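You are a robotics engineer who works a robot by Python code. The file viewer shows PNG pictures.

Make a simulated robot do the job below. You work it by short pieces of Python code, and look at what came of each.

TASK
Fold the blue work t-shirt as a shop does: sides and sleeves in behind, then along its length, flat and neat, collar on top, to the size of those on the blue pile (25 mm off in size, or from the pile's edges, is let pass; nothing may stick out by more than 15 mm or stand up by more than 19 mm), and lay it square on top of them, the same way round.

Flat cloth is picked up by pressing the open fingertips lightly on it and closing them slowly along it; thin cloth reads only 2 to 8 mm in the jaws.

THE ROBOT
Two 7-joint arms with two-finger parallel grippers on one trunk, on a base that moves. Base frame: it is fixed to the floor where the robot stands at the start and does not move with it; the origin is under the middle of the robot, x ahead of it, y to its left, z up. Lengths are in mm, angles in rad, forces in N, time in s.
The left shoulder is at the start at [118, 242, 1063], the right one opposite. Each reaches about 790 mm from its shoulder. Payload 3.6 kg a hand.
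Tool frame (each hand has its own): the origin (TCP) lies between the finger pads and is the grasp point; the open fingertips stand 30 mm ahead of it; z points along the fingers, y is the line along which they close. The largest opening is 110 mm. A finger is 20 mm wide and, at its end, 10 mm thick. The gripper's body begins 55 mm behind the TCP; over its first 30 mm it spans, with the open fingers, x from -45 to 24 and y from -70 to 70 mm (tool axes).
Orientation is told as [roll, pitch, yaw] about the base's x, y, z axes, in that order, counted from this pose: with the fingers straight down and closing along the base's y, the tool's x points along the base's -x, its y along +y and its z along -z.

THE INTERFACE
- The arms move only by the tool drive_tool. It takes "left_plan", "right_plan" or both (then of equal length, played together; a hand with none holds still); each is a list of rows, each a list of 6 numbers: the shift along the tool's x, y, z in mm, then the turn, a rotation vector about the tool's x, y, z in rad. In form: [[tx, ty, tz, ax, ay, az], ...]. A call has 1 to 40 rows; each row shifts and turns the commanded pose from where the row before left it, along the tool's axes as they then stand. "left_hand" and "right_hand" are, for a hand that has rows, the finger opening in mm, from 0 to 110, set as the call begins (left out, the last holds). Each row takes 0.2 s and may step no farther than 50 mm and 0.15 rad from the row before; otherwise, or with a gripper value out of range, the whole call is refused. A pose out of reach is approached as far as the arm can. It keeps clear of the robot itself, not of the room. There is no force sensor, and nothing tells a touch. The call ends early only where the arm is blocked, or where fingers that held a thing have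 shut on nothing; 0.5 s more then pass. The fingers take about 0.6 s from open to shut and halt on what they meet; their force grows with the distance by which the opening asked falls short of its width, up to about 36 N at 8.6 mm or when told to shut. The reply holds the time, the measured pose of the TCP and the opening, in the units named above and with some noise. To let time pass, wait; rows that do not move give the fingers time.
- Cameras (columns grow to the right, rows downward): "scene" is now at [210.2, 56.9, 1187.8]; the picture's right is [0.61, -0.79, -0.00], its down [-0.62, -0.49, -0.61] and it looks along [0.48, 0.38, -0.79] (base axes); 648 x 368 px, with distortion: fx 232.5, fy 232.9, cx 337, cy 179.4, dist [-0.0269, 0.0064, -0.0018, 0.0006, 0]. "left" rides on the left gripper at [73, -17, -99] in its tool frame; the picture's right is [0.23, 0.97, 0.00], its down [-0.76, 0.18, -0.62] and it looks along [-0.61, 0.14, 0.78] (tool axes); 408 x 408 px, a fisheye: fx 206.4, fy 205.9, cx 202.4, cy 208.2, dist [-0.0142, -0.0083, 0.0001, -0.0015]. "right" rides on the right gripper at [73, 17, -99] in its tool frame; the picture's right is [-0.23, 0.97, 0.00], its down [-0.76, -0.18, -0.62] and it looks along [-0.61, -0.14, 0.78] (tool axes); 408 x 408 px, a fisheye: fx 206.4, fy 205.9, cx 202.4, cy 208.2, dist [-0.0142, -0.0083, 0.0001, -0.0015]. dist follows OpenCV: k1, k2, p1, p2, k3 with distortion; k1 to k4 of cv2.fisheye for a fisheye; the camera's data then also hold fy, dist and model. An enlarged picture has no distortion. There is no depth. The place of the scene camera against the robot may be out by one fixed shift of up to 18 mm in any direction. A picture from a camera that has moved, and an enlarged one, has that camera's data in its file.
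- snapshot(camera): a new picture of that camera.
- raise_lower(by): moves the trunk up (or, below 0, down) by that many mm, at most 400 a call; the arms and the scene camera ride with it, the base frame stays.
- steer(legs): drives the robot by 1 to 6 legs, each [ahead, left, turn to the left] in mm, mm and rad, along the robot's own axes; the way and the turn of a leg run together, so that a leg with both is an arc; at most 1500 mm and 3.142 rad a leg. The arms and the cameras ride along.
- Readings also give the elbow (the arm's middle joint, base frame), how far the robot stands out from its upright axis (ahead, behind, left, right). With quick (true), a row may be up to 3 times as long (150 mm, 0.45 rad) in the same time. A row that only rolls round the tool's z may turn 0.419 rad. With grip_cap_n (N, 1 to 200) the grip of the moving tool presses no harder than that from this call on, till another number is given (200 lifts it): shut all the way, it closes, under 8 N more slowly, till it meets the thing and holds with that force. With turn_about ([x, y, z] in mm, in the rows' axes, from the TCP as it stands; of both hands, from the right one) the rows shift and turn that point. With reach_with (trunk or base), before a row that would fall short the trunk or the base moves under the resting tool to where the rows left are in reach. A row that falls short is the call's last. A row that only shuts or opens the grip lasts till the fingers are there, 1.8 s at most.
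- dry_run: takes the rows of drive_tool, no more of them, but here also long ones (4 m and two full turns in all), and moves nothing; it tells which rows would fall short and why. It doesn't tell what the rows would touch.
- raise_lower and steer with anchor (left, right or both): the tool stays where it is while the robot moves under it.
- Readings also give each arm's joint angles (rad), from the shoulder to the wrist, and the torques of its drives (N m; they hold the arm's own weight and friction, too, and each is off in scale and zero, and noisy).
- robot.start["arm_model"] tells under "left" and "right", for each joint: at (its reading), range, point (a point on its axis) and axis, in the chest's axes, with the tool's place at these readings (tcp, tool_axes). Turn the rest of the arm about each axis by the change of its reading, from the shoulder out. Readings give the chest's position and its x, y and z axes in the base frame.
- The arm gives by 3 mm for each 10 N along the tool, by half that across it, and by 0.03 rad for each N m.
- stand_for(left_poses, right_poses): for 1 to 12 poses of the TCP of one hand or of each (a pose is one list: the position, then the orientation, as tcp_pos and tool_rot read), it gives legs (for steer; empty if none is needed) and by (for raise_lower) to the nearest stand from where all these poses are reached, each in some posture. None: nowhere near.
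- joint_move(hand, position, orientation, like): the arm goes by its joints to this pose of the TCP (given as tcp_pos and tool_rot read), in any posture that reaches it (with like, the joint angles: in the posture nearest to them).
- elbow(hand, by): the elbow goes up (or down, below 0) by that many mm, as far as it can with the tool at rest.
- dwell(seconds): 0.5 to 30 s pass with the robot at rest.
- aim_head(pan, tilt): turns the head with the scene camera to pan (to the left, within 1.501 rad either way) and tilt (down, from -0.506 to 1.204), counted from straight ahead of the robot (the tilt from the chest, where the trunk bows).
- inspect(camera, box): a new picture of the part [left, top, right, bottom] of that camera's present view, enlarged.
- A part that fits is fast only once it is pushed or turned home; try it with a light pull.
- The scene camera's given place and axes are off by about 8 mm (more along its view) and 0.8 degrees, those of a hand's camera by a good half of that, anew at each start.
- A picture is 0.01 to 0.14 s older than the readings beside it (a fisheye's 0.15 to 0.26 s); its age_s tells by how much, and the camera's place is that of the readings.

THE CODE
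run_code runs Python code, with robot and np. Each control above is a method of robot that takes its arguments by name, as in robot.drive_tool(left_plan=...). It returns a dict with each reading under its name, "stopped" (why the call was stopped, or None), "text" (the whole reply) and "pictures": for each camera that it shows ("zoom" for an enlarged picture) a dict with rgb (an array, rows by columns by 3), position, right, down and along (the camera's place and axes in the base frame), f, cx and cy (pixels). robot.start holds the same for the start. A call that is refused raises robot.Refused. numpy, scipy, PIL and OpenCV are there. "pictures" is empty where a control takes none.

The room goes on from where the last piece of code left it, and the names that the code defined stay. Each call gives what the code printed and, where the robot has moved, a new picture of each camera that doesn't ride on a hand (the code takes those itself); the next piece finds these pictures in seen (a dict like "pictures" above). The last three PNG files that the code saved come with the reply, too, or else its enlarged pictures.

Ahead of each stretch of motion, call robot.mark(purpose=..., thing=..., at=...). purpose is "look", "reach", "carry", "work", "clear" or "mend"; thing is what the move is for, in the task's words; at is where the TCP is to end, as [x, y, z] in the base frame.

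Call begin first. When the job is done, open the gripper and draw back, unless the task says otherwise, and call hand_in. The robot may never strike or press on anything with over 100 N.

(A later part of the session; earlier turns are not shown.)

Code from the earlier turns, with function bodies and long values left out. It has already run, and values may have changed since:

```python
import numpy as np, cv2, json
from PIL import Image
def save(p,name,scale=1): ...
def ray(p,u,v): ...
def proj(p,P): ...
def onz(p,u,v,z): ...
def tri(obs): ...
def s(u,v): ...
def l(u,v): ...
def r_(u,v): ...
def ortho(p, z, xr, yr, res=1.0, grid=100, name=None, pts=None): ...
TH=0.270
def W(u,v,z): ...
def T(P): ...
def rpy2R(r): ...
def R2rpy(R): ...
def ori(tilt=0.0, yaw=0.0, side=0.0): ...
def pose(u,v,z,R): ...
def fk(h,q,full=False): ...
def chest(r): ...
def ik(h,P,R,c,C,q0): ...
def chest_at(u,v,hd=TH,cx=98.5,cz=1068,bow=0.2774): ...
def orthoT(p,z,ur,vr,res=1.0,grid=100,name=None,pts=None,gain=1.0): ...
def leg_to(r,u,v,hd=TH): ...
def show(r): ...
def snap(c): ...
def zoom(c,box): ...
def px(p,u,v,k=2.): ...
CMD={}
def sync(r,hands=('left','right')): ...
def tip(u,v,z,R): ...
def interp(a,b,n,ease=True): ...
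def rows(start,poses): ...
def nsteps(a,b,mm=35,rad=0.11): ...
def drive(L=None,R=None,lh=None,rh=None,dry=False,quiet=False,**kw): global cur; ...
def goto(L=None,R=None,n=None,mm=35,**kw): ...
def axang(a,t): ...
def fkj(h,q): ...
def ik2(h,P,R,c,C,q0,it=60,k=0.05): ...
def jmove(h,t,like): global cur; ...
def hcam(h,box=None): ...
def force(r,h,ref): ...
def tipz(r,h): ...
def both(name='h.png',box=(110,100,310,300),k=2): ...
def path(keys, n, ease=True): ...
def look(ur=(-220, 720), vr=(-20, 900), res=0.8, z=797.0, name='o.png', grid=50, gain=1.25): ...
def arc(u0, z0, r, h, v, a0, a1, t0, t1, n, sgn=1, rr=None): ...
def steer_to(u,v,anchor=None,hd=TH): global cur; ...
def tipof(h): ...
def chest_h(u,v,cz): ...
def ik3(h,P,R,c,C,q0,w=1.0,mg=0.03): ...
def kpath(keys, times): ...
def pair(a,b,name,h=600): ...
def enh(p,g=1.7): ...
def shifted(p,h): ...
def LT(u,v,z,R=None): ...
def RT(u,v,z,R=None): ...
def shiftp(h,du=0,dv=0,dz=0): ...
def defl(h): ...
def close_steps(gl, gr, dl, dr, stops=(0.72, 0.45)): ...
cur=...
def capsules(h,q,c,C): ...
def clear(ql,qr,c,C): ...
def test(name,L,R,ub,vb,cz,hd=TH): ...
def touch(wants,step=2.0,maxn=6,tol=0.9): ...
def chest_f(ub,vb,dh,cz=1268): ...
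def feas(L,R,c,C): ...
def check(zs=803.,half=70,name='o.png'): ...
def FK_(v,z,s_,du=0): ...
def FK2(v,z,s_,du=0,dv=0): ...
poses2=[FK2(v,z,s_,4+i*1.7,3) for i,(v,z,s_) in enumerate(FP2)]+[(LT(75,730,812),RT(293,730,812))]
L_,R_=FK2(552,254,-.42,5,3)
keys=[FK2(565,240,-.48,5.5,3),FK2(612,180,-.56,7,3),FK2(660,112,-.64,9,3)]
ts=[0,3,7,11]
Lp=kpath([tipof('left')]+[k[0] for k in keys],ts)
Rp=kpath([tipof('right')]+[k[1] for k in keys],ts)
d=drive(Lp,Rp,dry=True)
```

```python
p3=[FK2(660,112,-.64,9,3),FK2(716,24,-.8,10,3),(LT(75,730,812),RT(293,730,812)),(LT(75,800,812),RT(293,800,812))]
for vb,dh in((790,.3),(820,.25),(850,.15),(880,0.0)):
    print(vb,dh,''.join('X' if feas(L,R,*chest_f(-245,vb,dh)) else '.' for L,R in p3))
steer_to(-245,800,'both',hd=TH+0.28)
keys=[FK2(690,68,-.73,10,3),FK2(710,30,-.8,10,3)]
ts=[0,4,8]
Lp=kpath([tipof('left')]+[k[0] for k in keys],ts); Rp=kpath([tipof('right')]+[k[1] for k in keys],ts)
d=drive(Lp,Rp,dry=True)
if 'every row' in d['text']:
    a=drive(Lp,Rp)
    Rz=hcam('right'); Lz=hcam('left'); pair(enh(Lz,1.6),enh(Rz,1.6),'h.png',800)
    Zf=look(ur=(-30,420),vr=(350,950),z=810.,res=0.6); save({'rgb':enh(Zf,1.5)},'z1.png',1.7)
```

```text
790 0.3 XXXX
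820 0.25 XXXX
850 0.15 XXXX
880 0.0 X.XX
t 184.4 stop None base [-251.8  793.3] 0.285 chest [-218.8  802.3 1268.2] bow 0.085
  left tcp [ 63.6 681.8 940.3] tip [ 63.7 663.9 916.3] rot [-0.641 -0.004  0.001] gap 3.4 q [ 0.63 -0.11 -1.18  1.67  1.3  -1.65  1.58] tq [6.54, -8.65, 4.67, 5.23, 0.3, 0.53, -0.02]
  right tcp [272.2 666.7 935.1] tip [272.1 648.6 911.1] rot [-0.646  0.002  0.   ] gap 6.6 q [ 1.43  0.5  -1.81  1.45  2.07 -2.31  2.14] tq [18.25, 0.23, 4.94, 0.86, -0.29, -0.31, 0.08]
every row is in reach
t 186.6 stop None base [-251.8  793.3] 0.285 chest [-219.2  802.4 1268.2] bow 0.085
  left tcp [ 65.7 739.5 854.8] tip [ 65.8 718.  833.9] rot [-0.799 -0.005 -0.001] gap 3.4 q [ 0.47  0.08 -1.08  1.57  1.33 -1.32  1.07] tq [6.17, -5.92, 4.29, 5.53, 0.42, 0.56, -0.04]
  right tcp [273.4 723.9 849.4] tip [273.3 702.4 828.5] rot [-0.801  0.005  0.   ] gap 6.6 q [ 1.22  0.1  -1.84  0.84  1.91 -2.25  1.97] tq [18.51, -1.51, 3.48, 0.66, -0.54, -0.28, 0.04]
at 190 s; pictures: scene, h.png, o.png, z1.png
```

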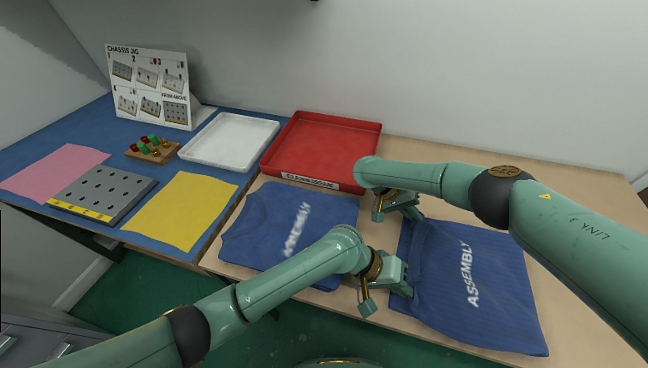

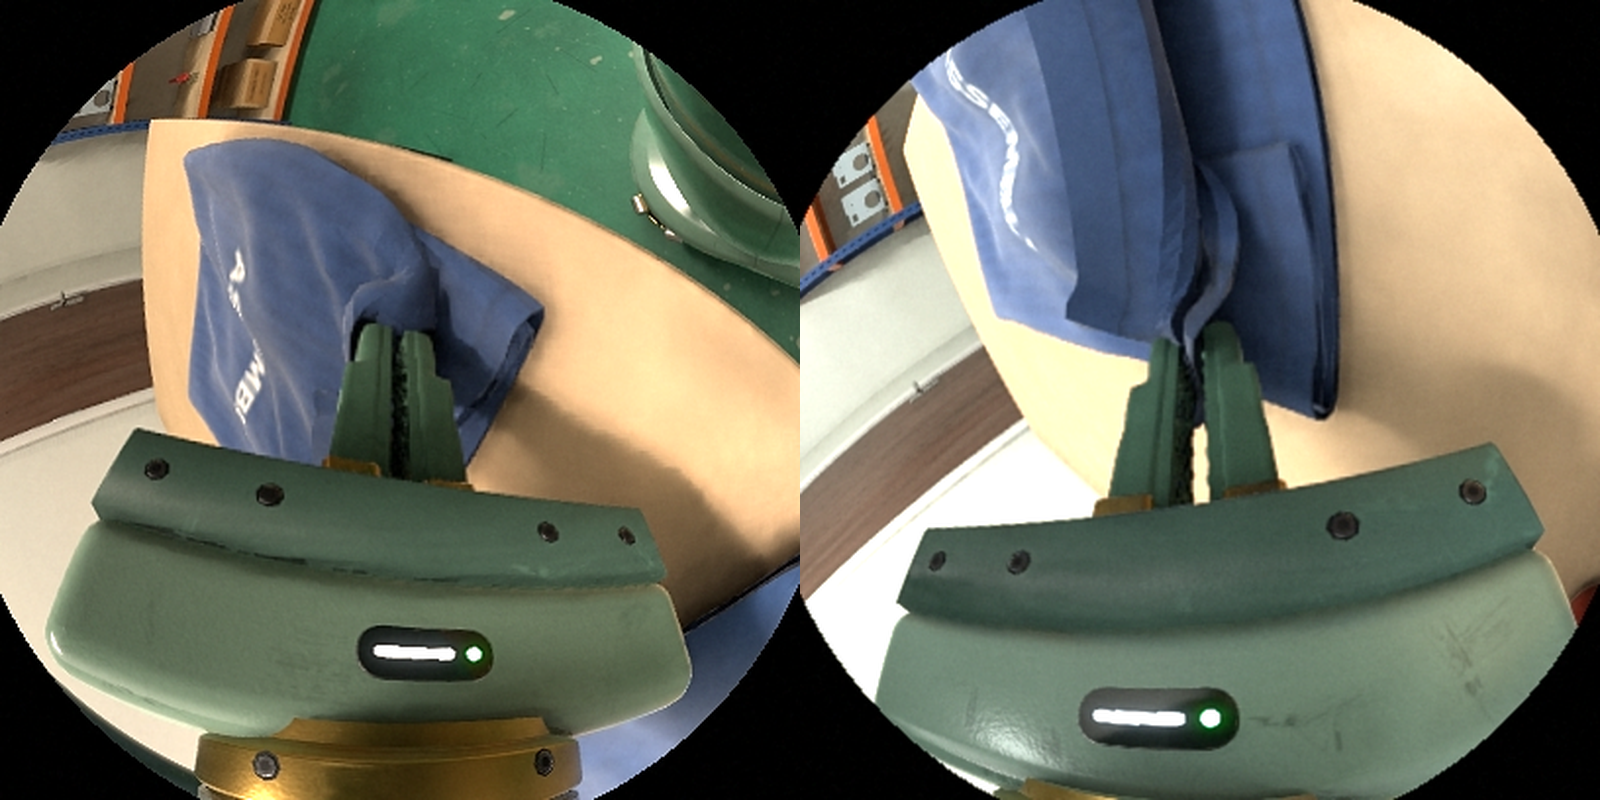

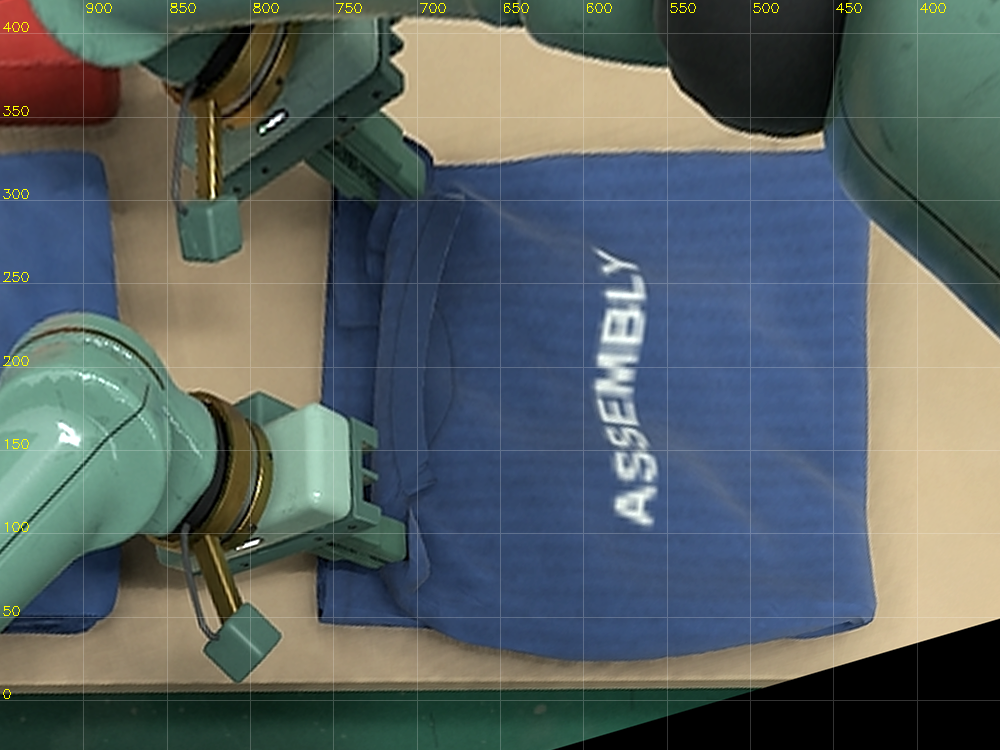

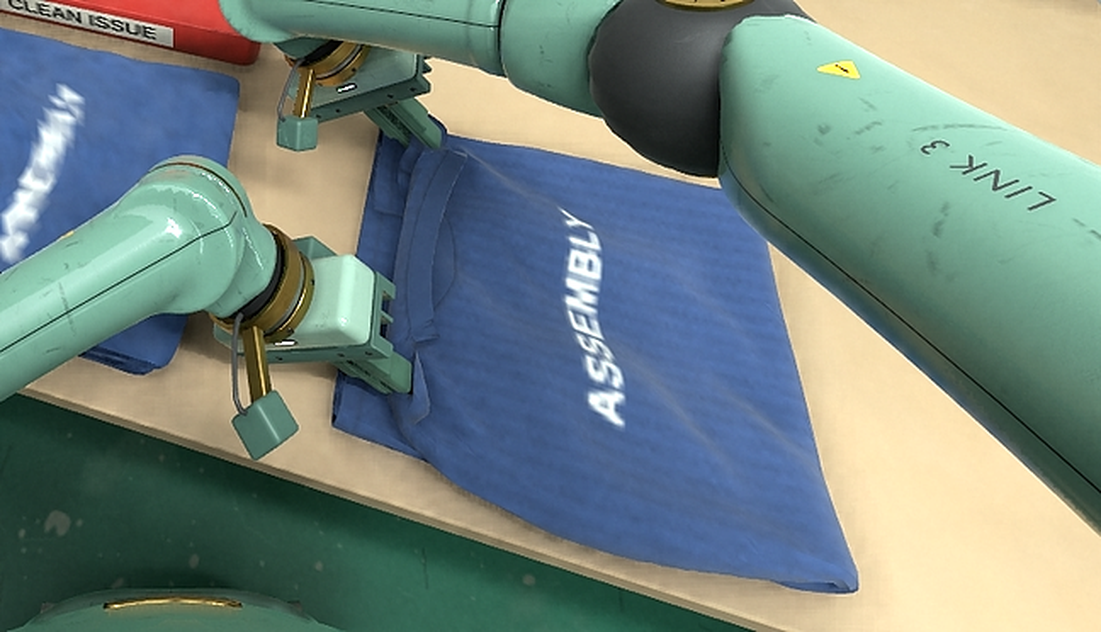

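```python
L_,R_=FK2(714,25,-.8,11,3)
a=goto(tip(*L_),tip(*R_),n=1,quiet=True)
robot.mark(purpose="clear",thing="blue work t-shirt",at=list(map(float,tip(*RT(297,750,885,ori(0,0,-.3)))[0])))
a=drive([CMD['left']]*2,[CMD['right']]*2,lh=20,rh=22,quiet=True)
keys=[FK2(742,52,-.7,11,3),FK2(760,85,-.3,11,3)]
ts=[0,3,8]
Lp=kpath([tipof('left')]+[k[0] for k in keys],ts); Rp=kpath([tipof('right')]+[k[1] for k in keys],ts)
d=drive(Lp,Rp,dry=True)
if 'every row' in d['text']:
    a=drive(Lp,Rp)
    Rz=hcam('right'); Lz=hcam('left'); pair(enh(Lz,1.6),enh(Rz,1.6),'h.png',800)
    Zf=look(ur=(-30,420),vr=(350,950),z=812.,res=0.6); save({'rgb':enh(Zf,1.5)},'z1.png',1.7)
```

```text
every row is in reach
t 194.5 stop None base [-251.8  793.3] 0.285 chest [-219.1  802.6 1267.9] bow 0.085
  left tcp [ 66.7 776.8 918. ] tip [ 66.7 768.  889.3] rot [-0.3    0.002 -0.   ] gap 20.5 q [ 0.78  0.04 -1.27  1.76  1.47 -1.96  1.82] tq [7.82, -6.31, 5.87, 4.58, 0.17, 0.17, 0.0]
  right tcp [274.8 760.9 913.1] tip [274.7 752.  884.4] rot [-0.3    0.003  0.002] gap 21.4 q [ 1.32  0.41 -1.6   1.36  1.87 -2.    1.93] tq [18.58, -0.1, 4.98, 1.66, -0.08, -0.14, 0.08]
at 194 s; pictures: scene, h.png, o.png, z1.png
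```

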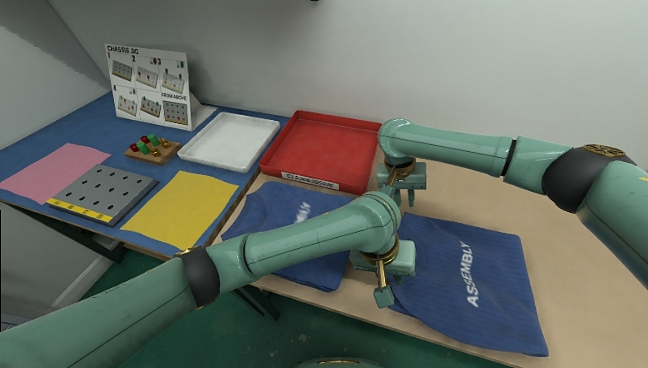

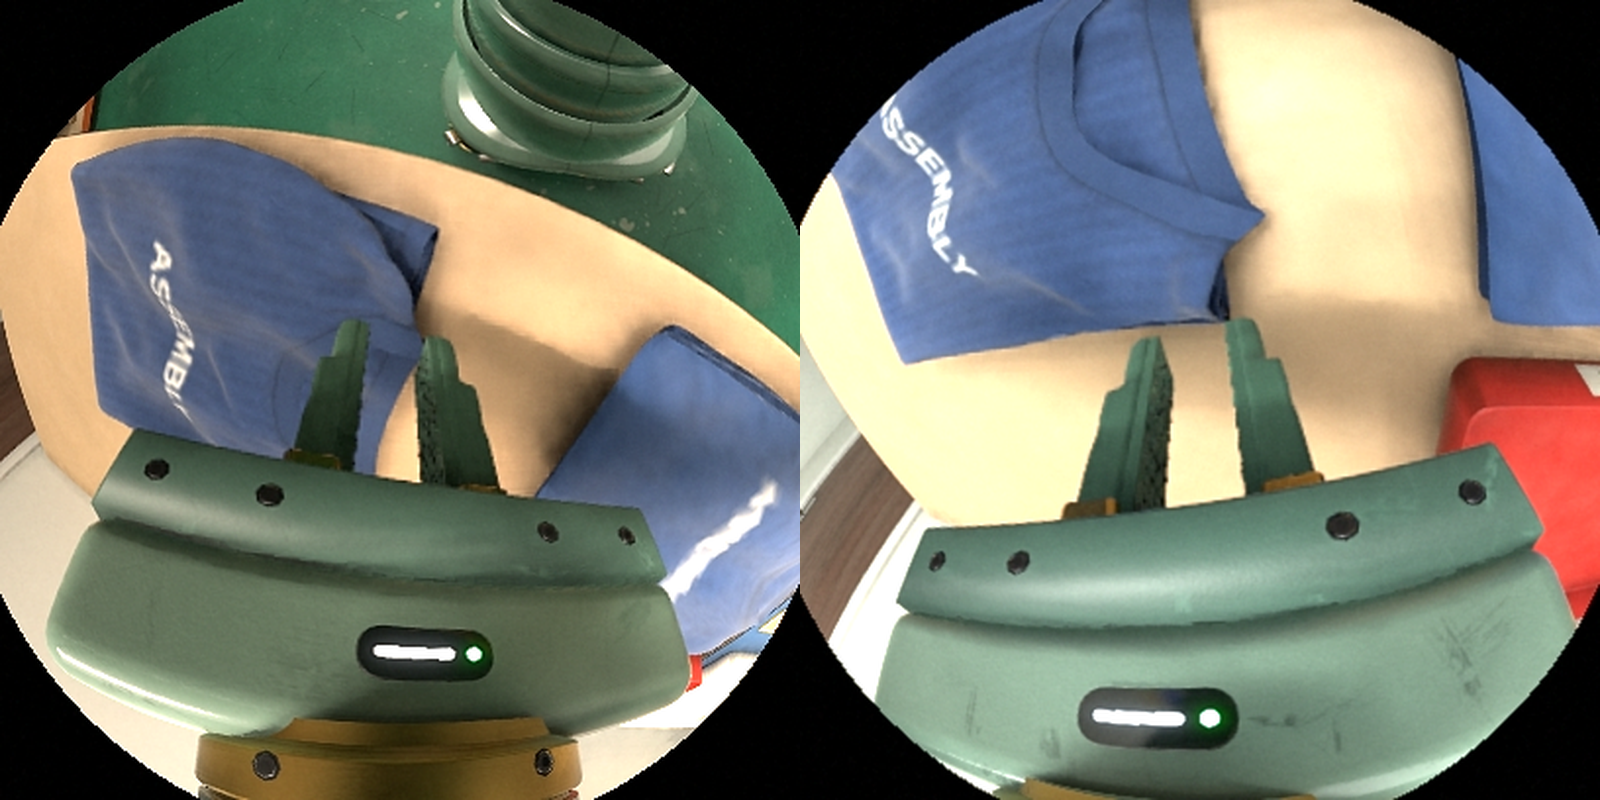

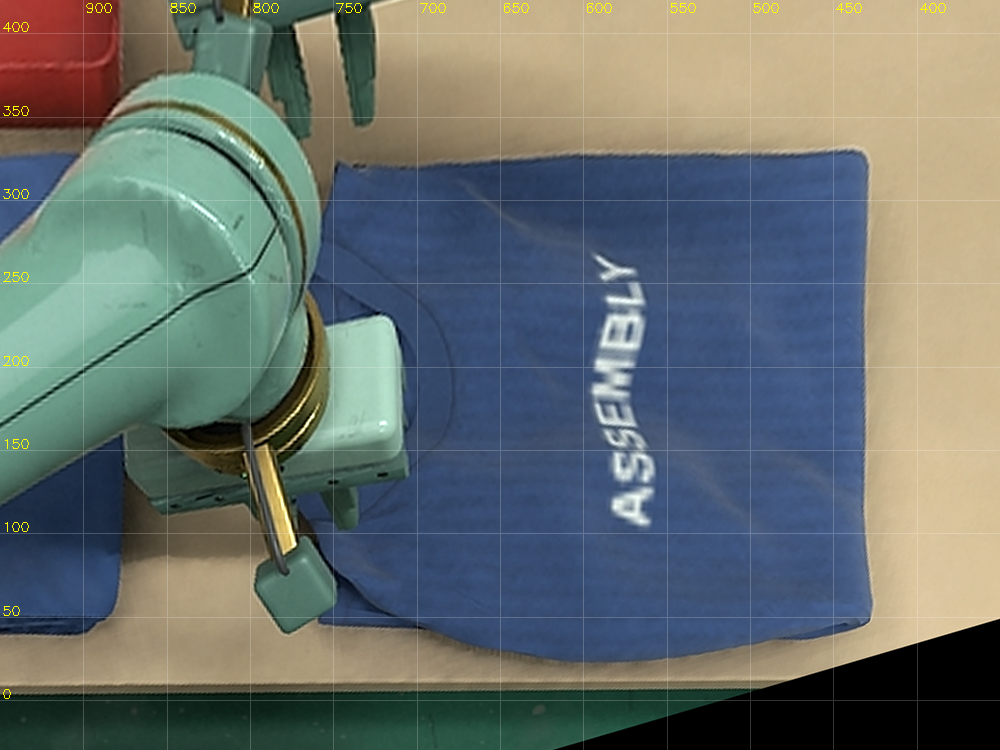

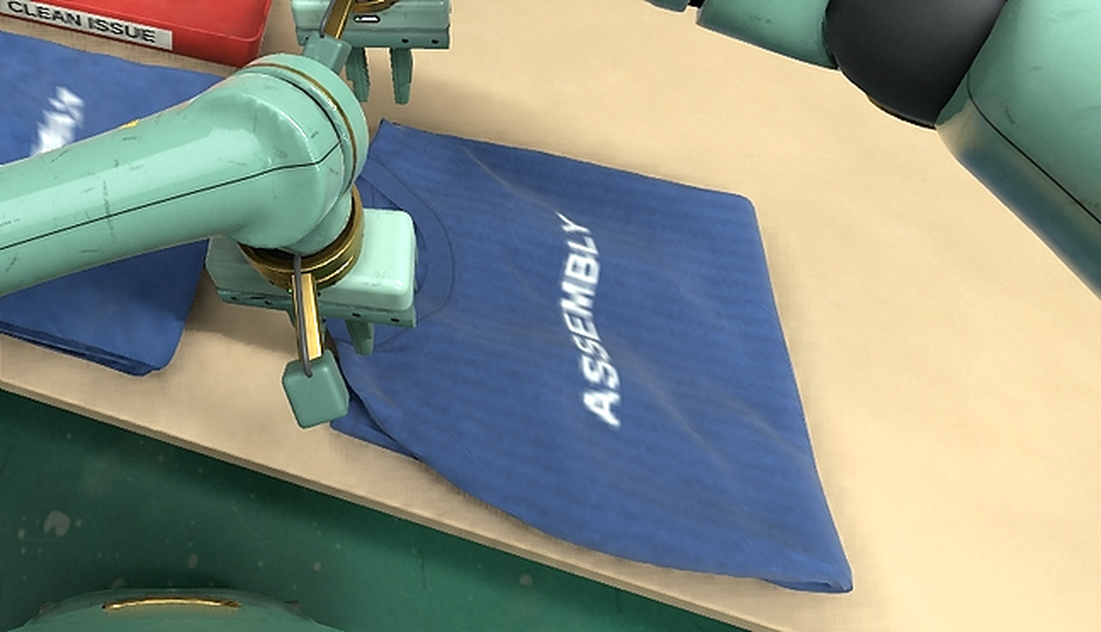

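```python
Zs=zoom('scene',[385,205,565,365]); Lq=hcam('left',[30,55,240,240]); Rq=hcam('right',[0,0,250,200])
Ls=shifted(Lq,'left'); Rs=shifted(Rq,'right'); Lf=shifted(Lz,'left'); Rf=shifted(Rz,'right')
for z in(805.,820.):
    ims=[orthoT(p,z,(0,350),(400,800),0.62,grid=50,gain=1.5) for p in(Zs,Lf,Rf)]
    Image.fromarray(np.concatenate(ims,1)).save(f'o{int(z)}.png')
pair(enh(Lq,1.6),enh(Rq,1.6),'h.png',900)
```

```text
at 194 s; pictures: o805.png, o820.png, h.png
```

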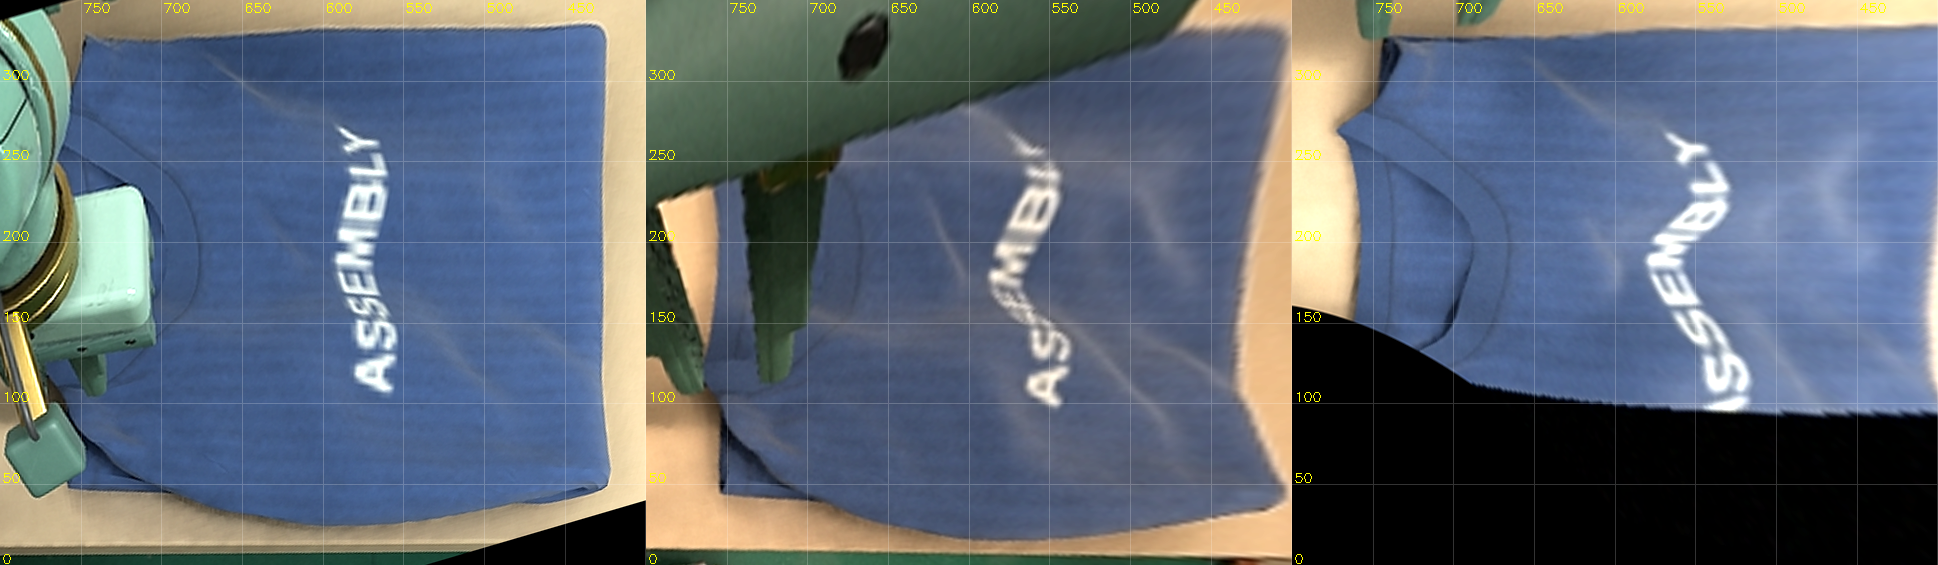

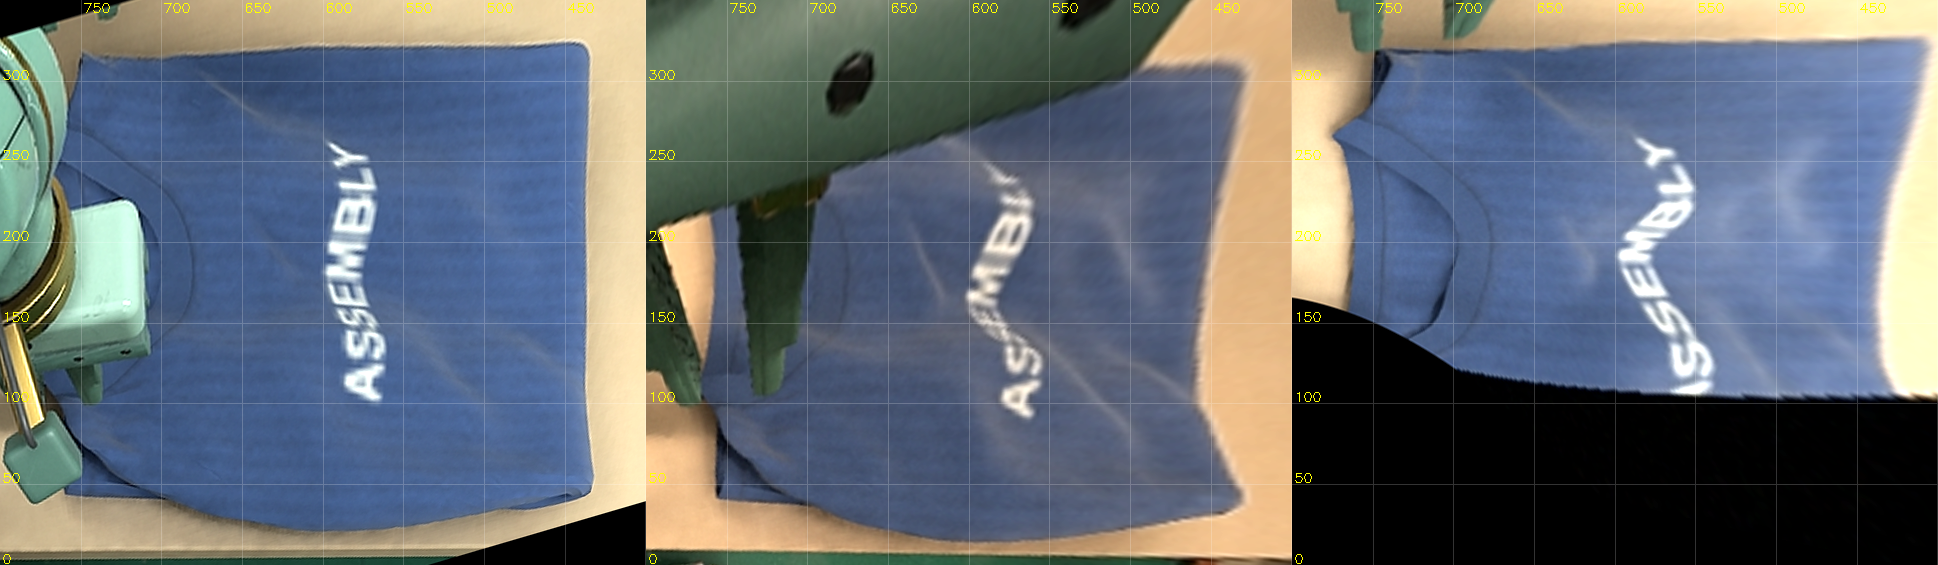

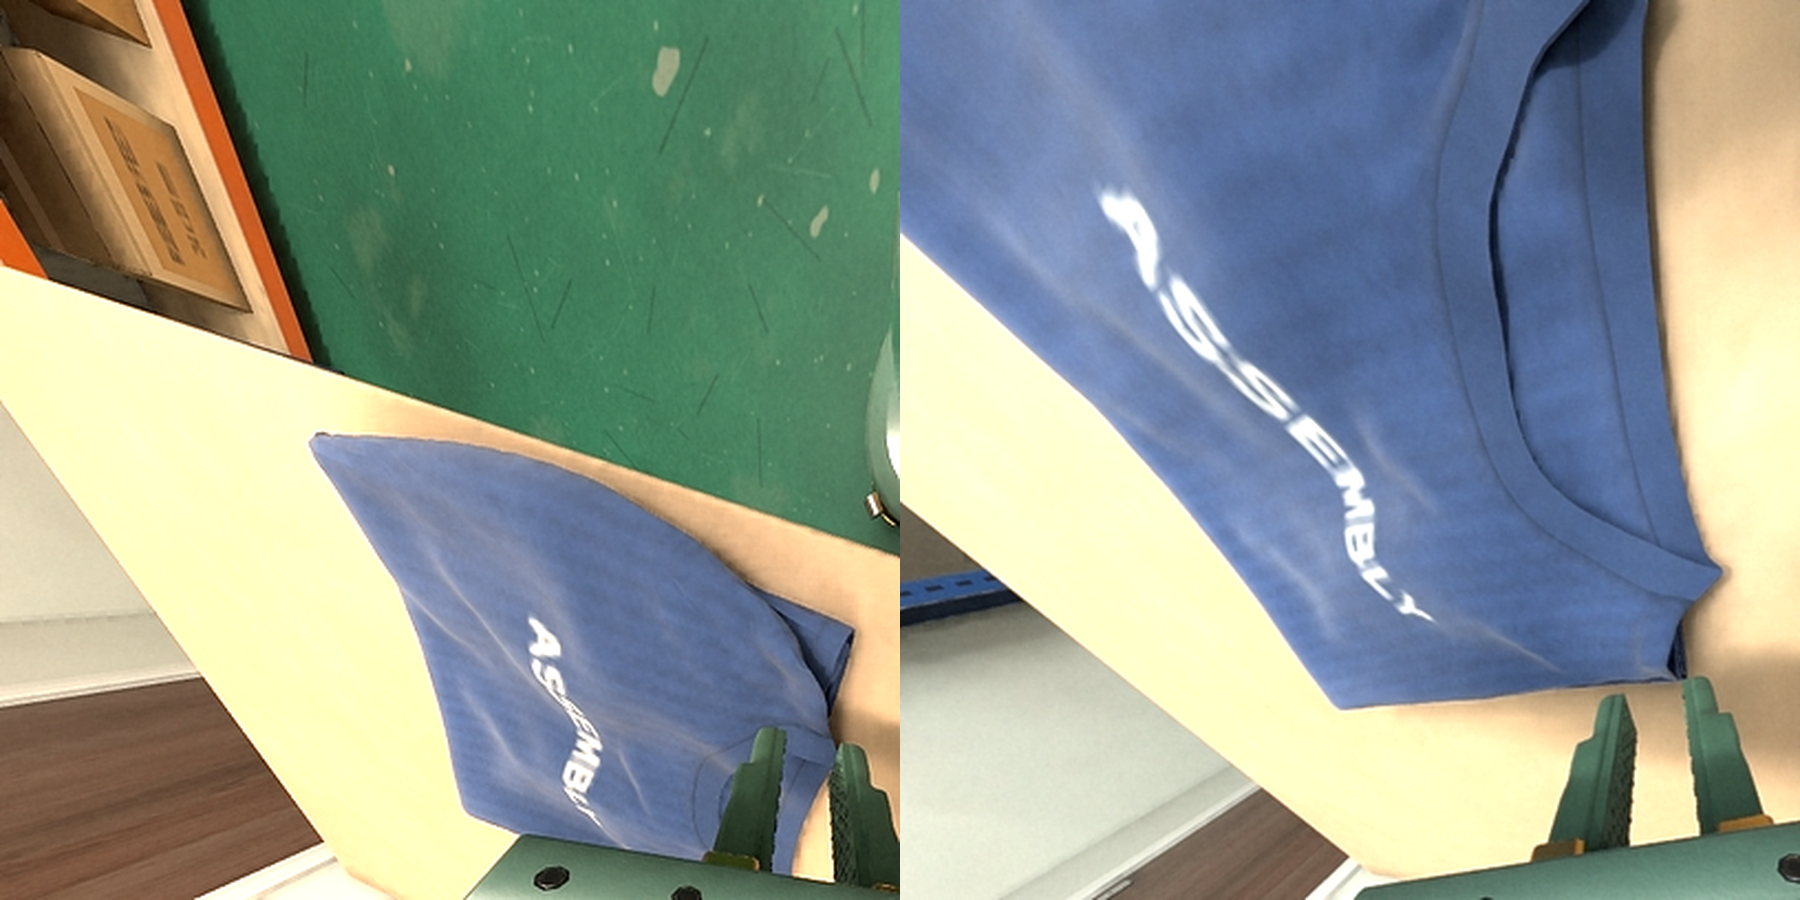

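```python
Za=zoom('scene',[395,290,555,365]); save({'rgb':enh(Za,1.7)},'z1.png',2.4)
Lq=hcam('left',[90,50,230,170]); save({'rgb':enh(Lq,1.8)},'z2.png',3)
```

```text
at 194 s; pictures: z1.png, z2.png
```

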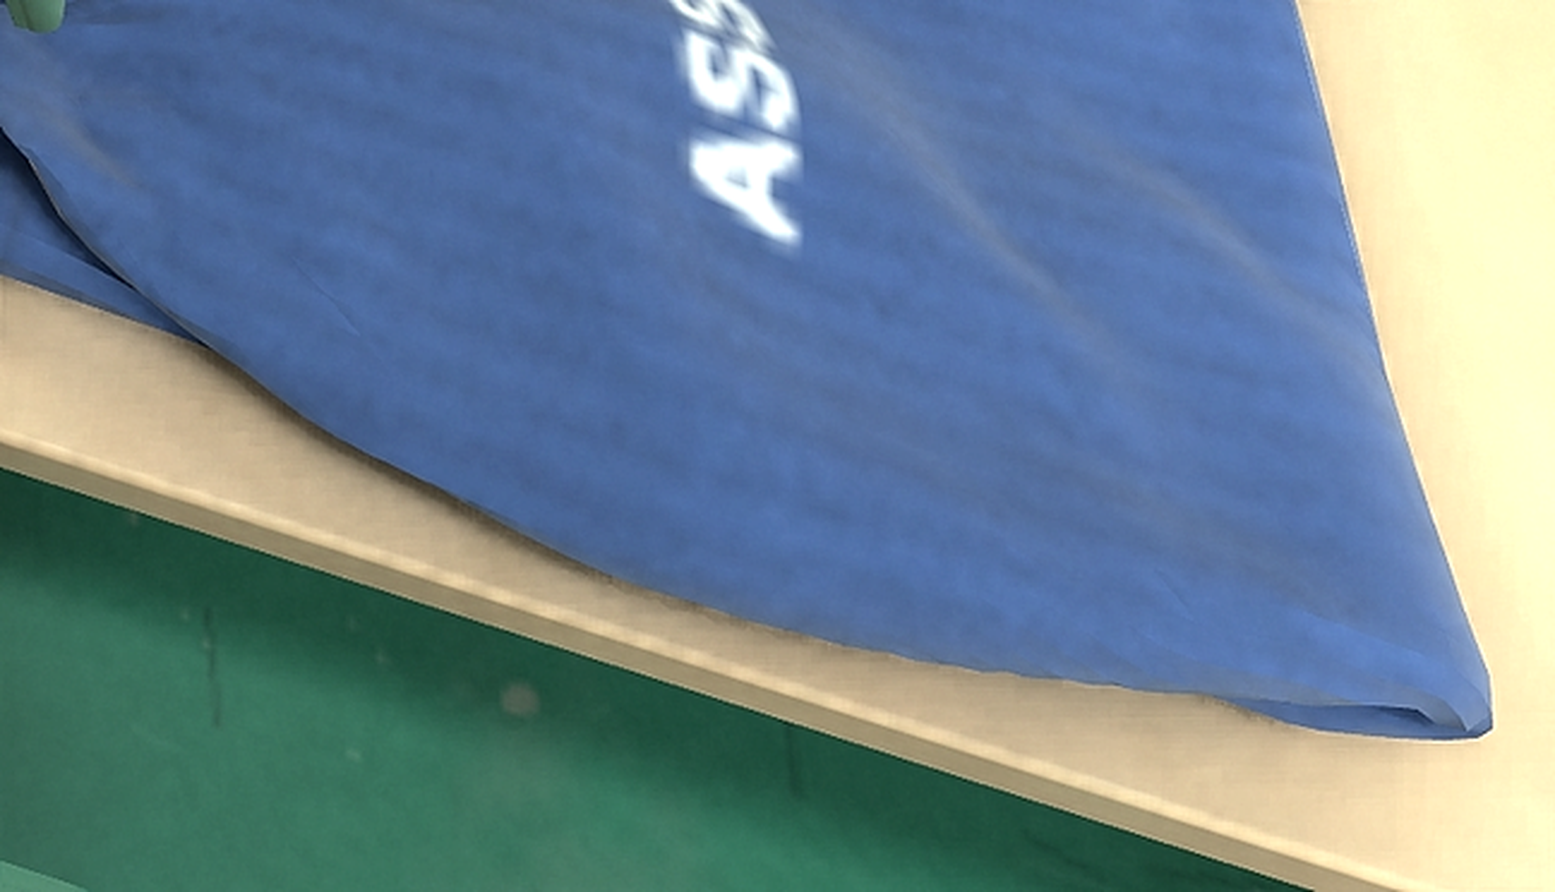

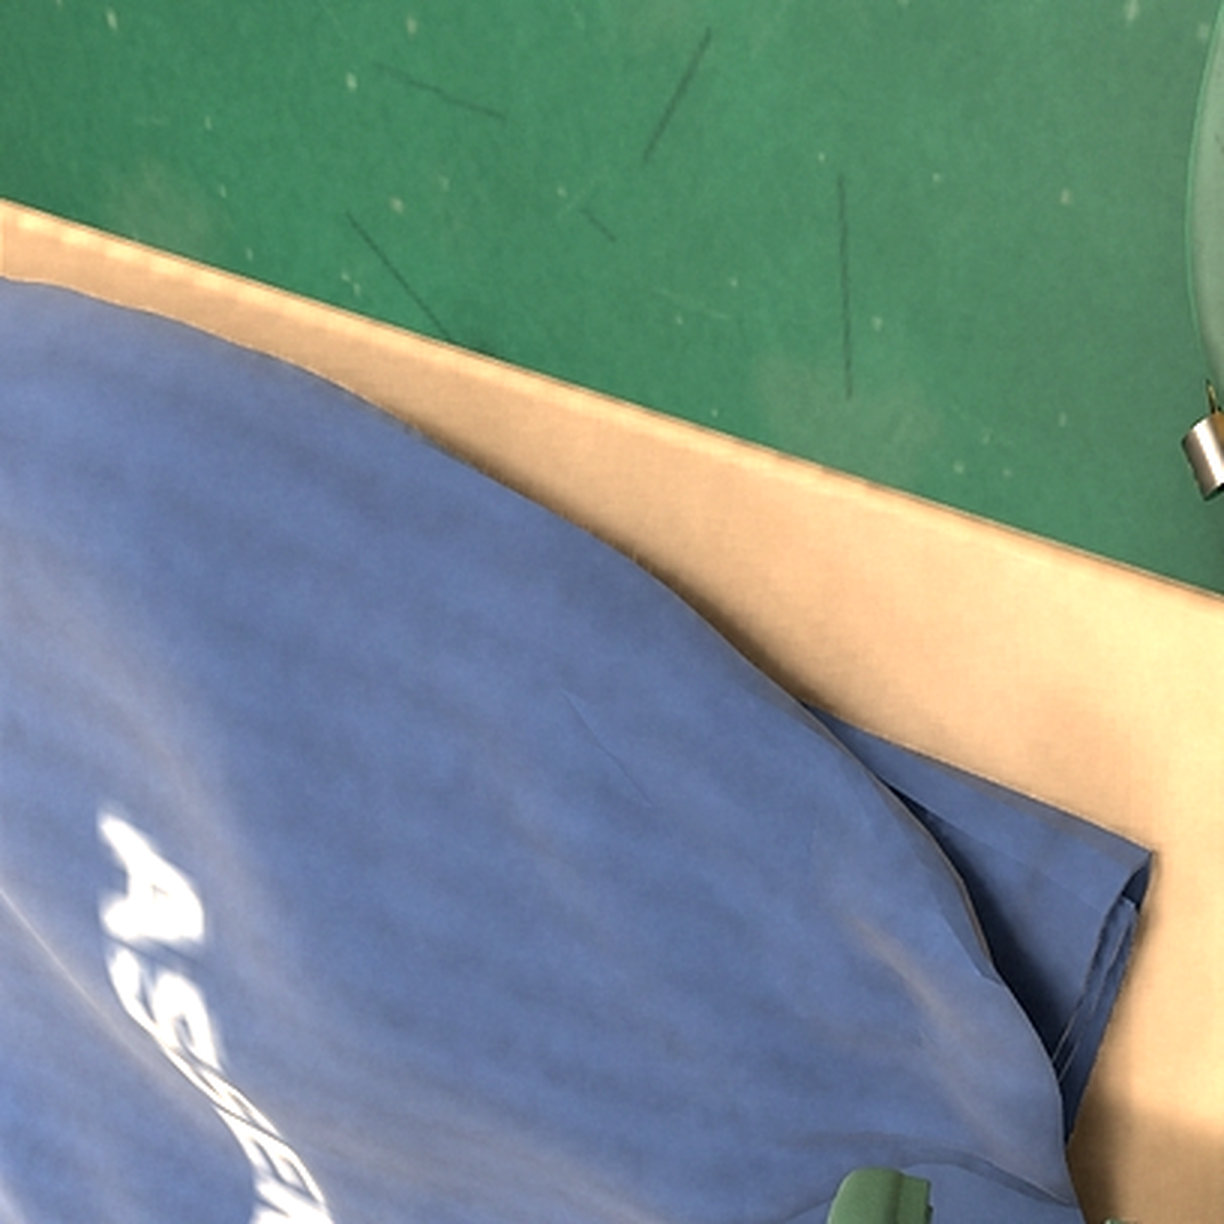

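```python
show(cur)
```

```text
t 194.5 stop None base [-251.8  793.3] 0.285 chest [-219.1  802.6 1267.9] bow 0.085
  left tcp [ 66.7 776.8 918. ] tip [ 66.7 768.  889.3] rot [-0.3    0.002 -0.   ] gap 20.5 q [ 0.78  0.04 -1.27  1.76  1.47 -1.96  1.82] tq [7.82, -6.31, 5.87, 4.58, 0.17, 0.17, 0.0]
  right tcp [274.8 760.9 913.1] tip [274.7 752.  884.4] rot [-0.3    0.003  0.002] gap 21.4 q [ 1.32  0.41 -1.6   1.36  1.87 -2.    1.93] tq [18.58, -0.1, 4.98, 1.66, -0.08, -0.14, 0.08]
at 194 s; pictures: none, as the robot has not moved
```

```python
Z=look(ur=(-60,440),vr=(350,1330),res=0.7,z=812.,name='o.png')
save(snap('scene'),'s.png',2)
both('h0.png')
```

```text
at 194 s; pictures: o.png, s.png, h0.png
```

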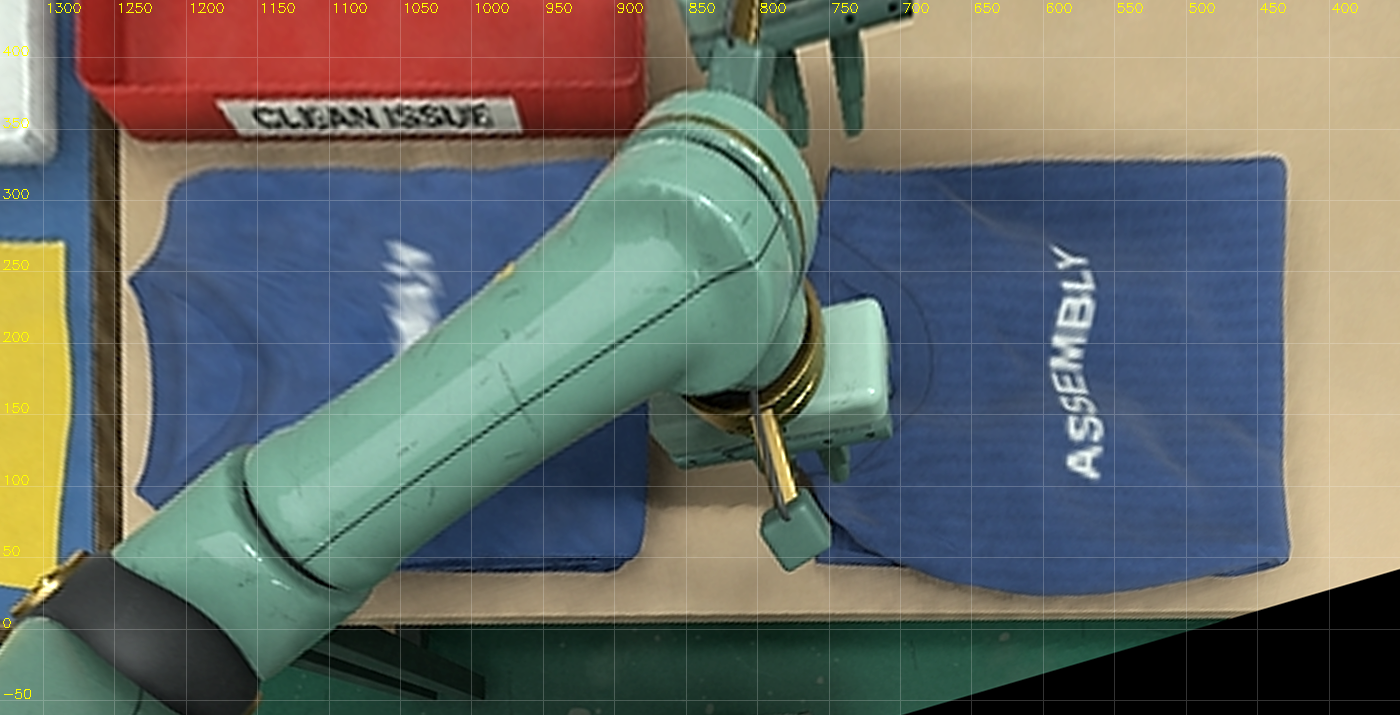

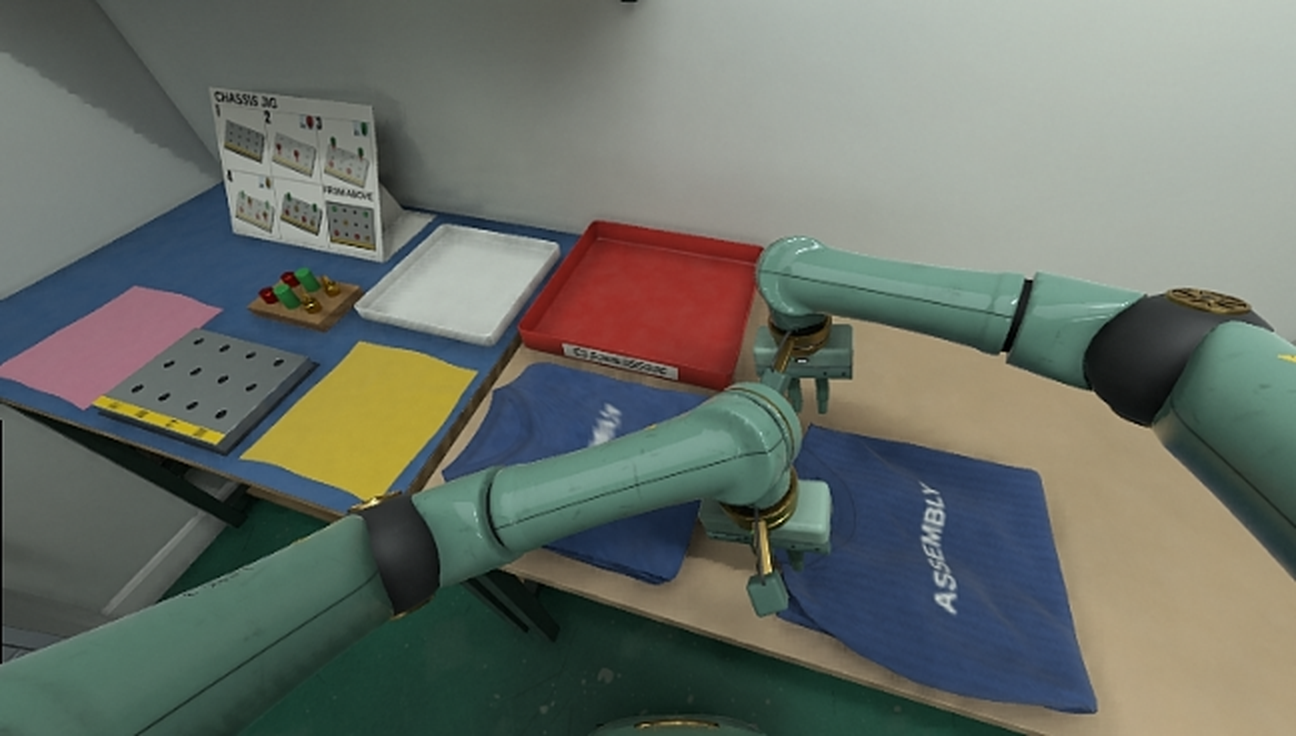

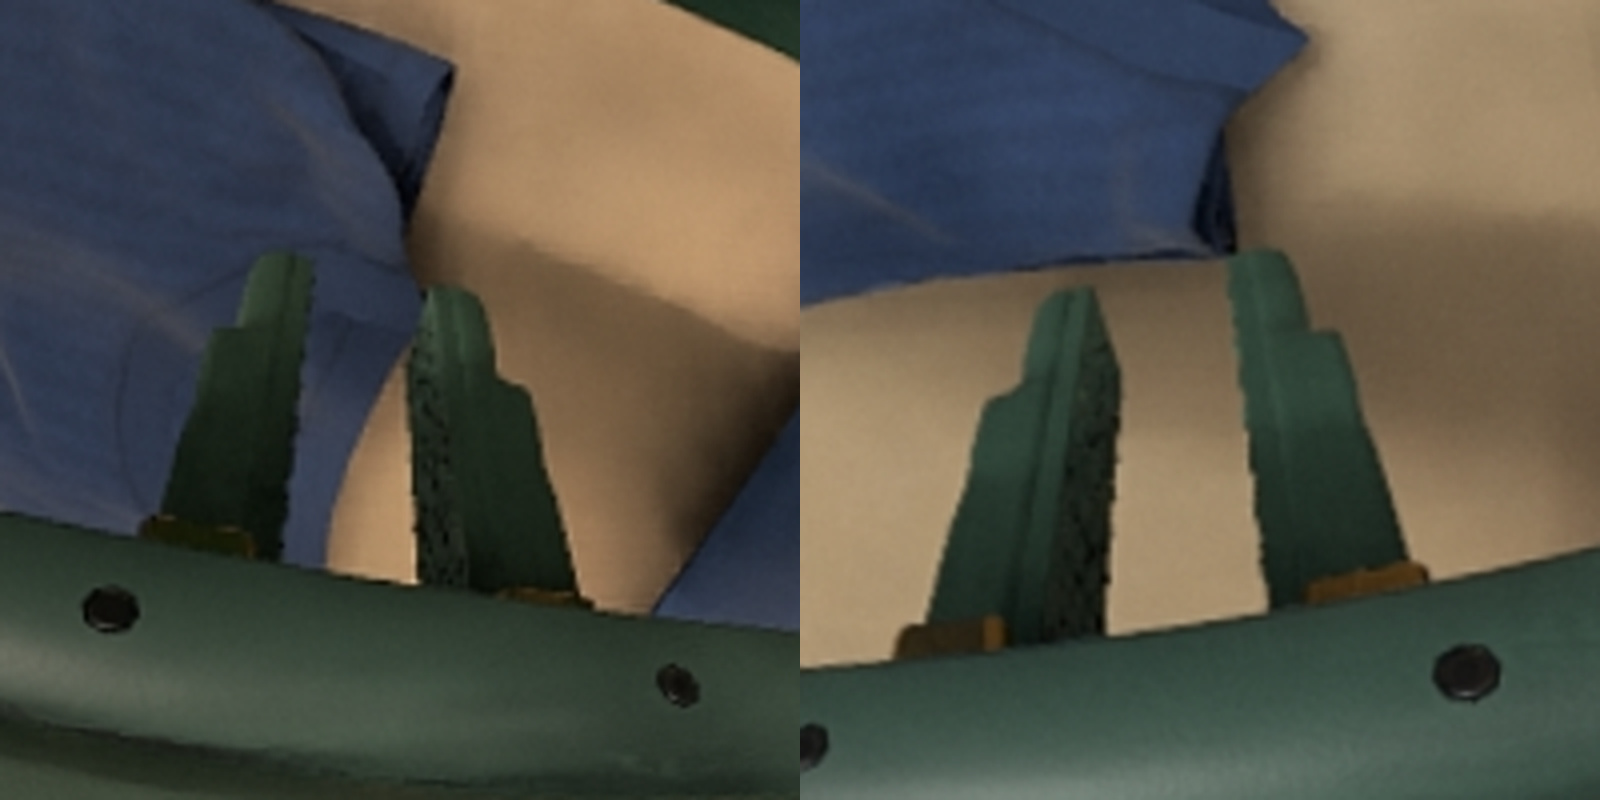

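```python
pl=hcam('left',[40,0,330,290]); pr=hcam('right',[20,0,310,290])
pair(enh(pl,1.6),enh(pr,1.5),'h0.png',800)
a=orthoT(shifted(hcam('left'),'left'),810,(-20,200),(620,900),0.35,grid=20,gain=1.7)
b=orthoT(shifted(hcam('right'),'right'),810,(130,350),(620,900),0.35,grid=20,gain=1.5)
pair(a,b,'o.png',a.shape[0])
```

```text
at 194 s; pictures: h0.png, o.png
```

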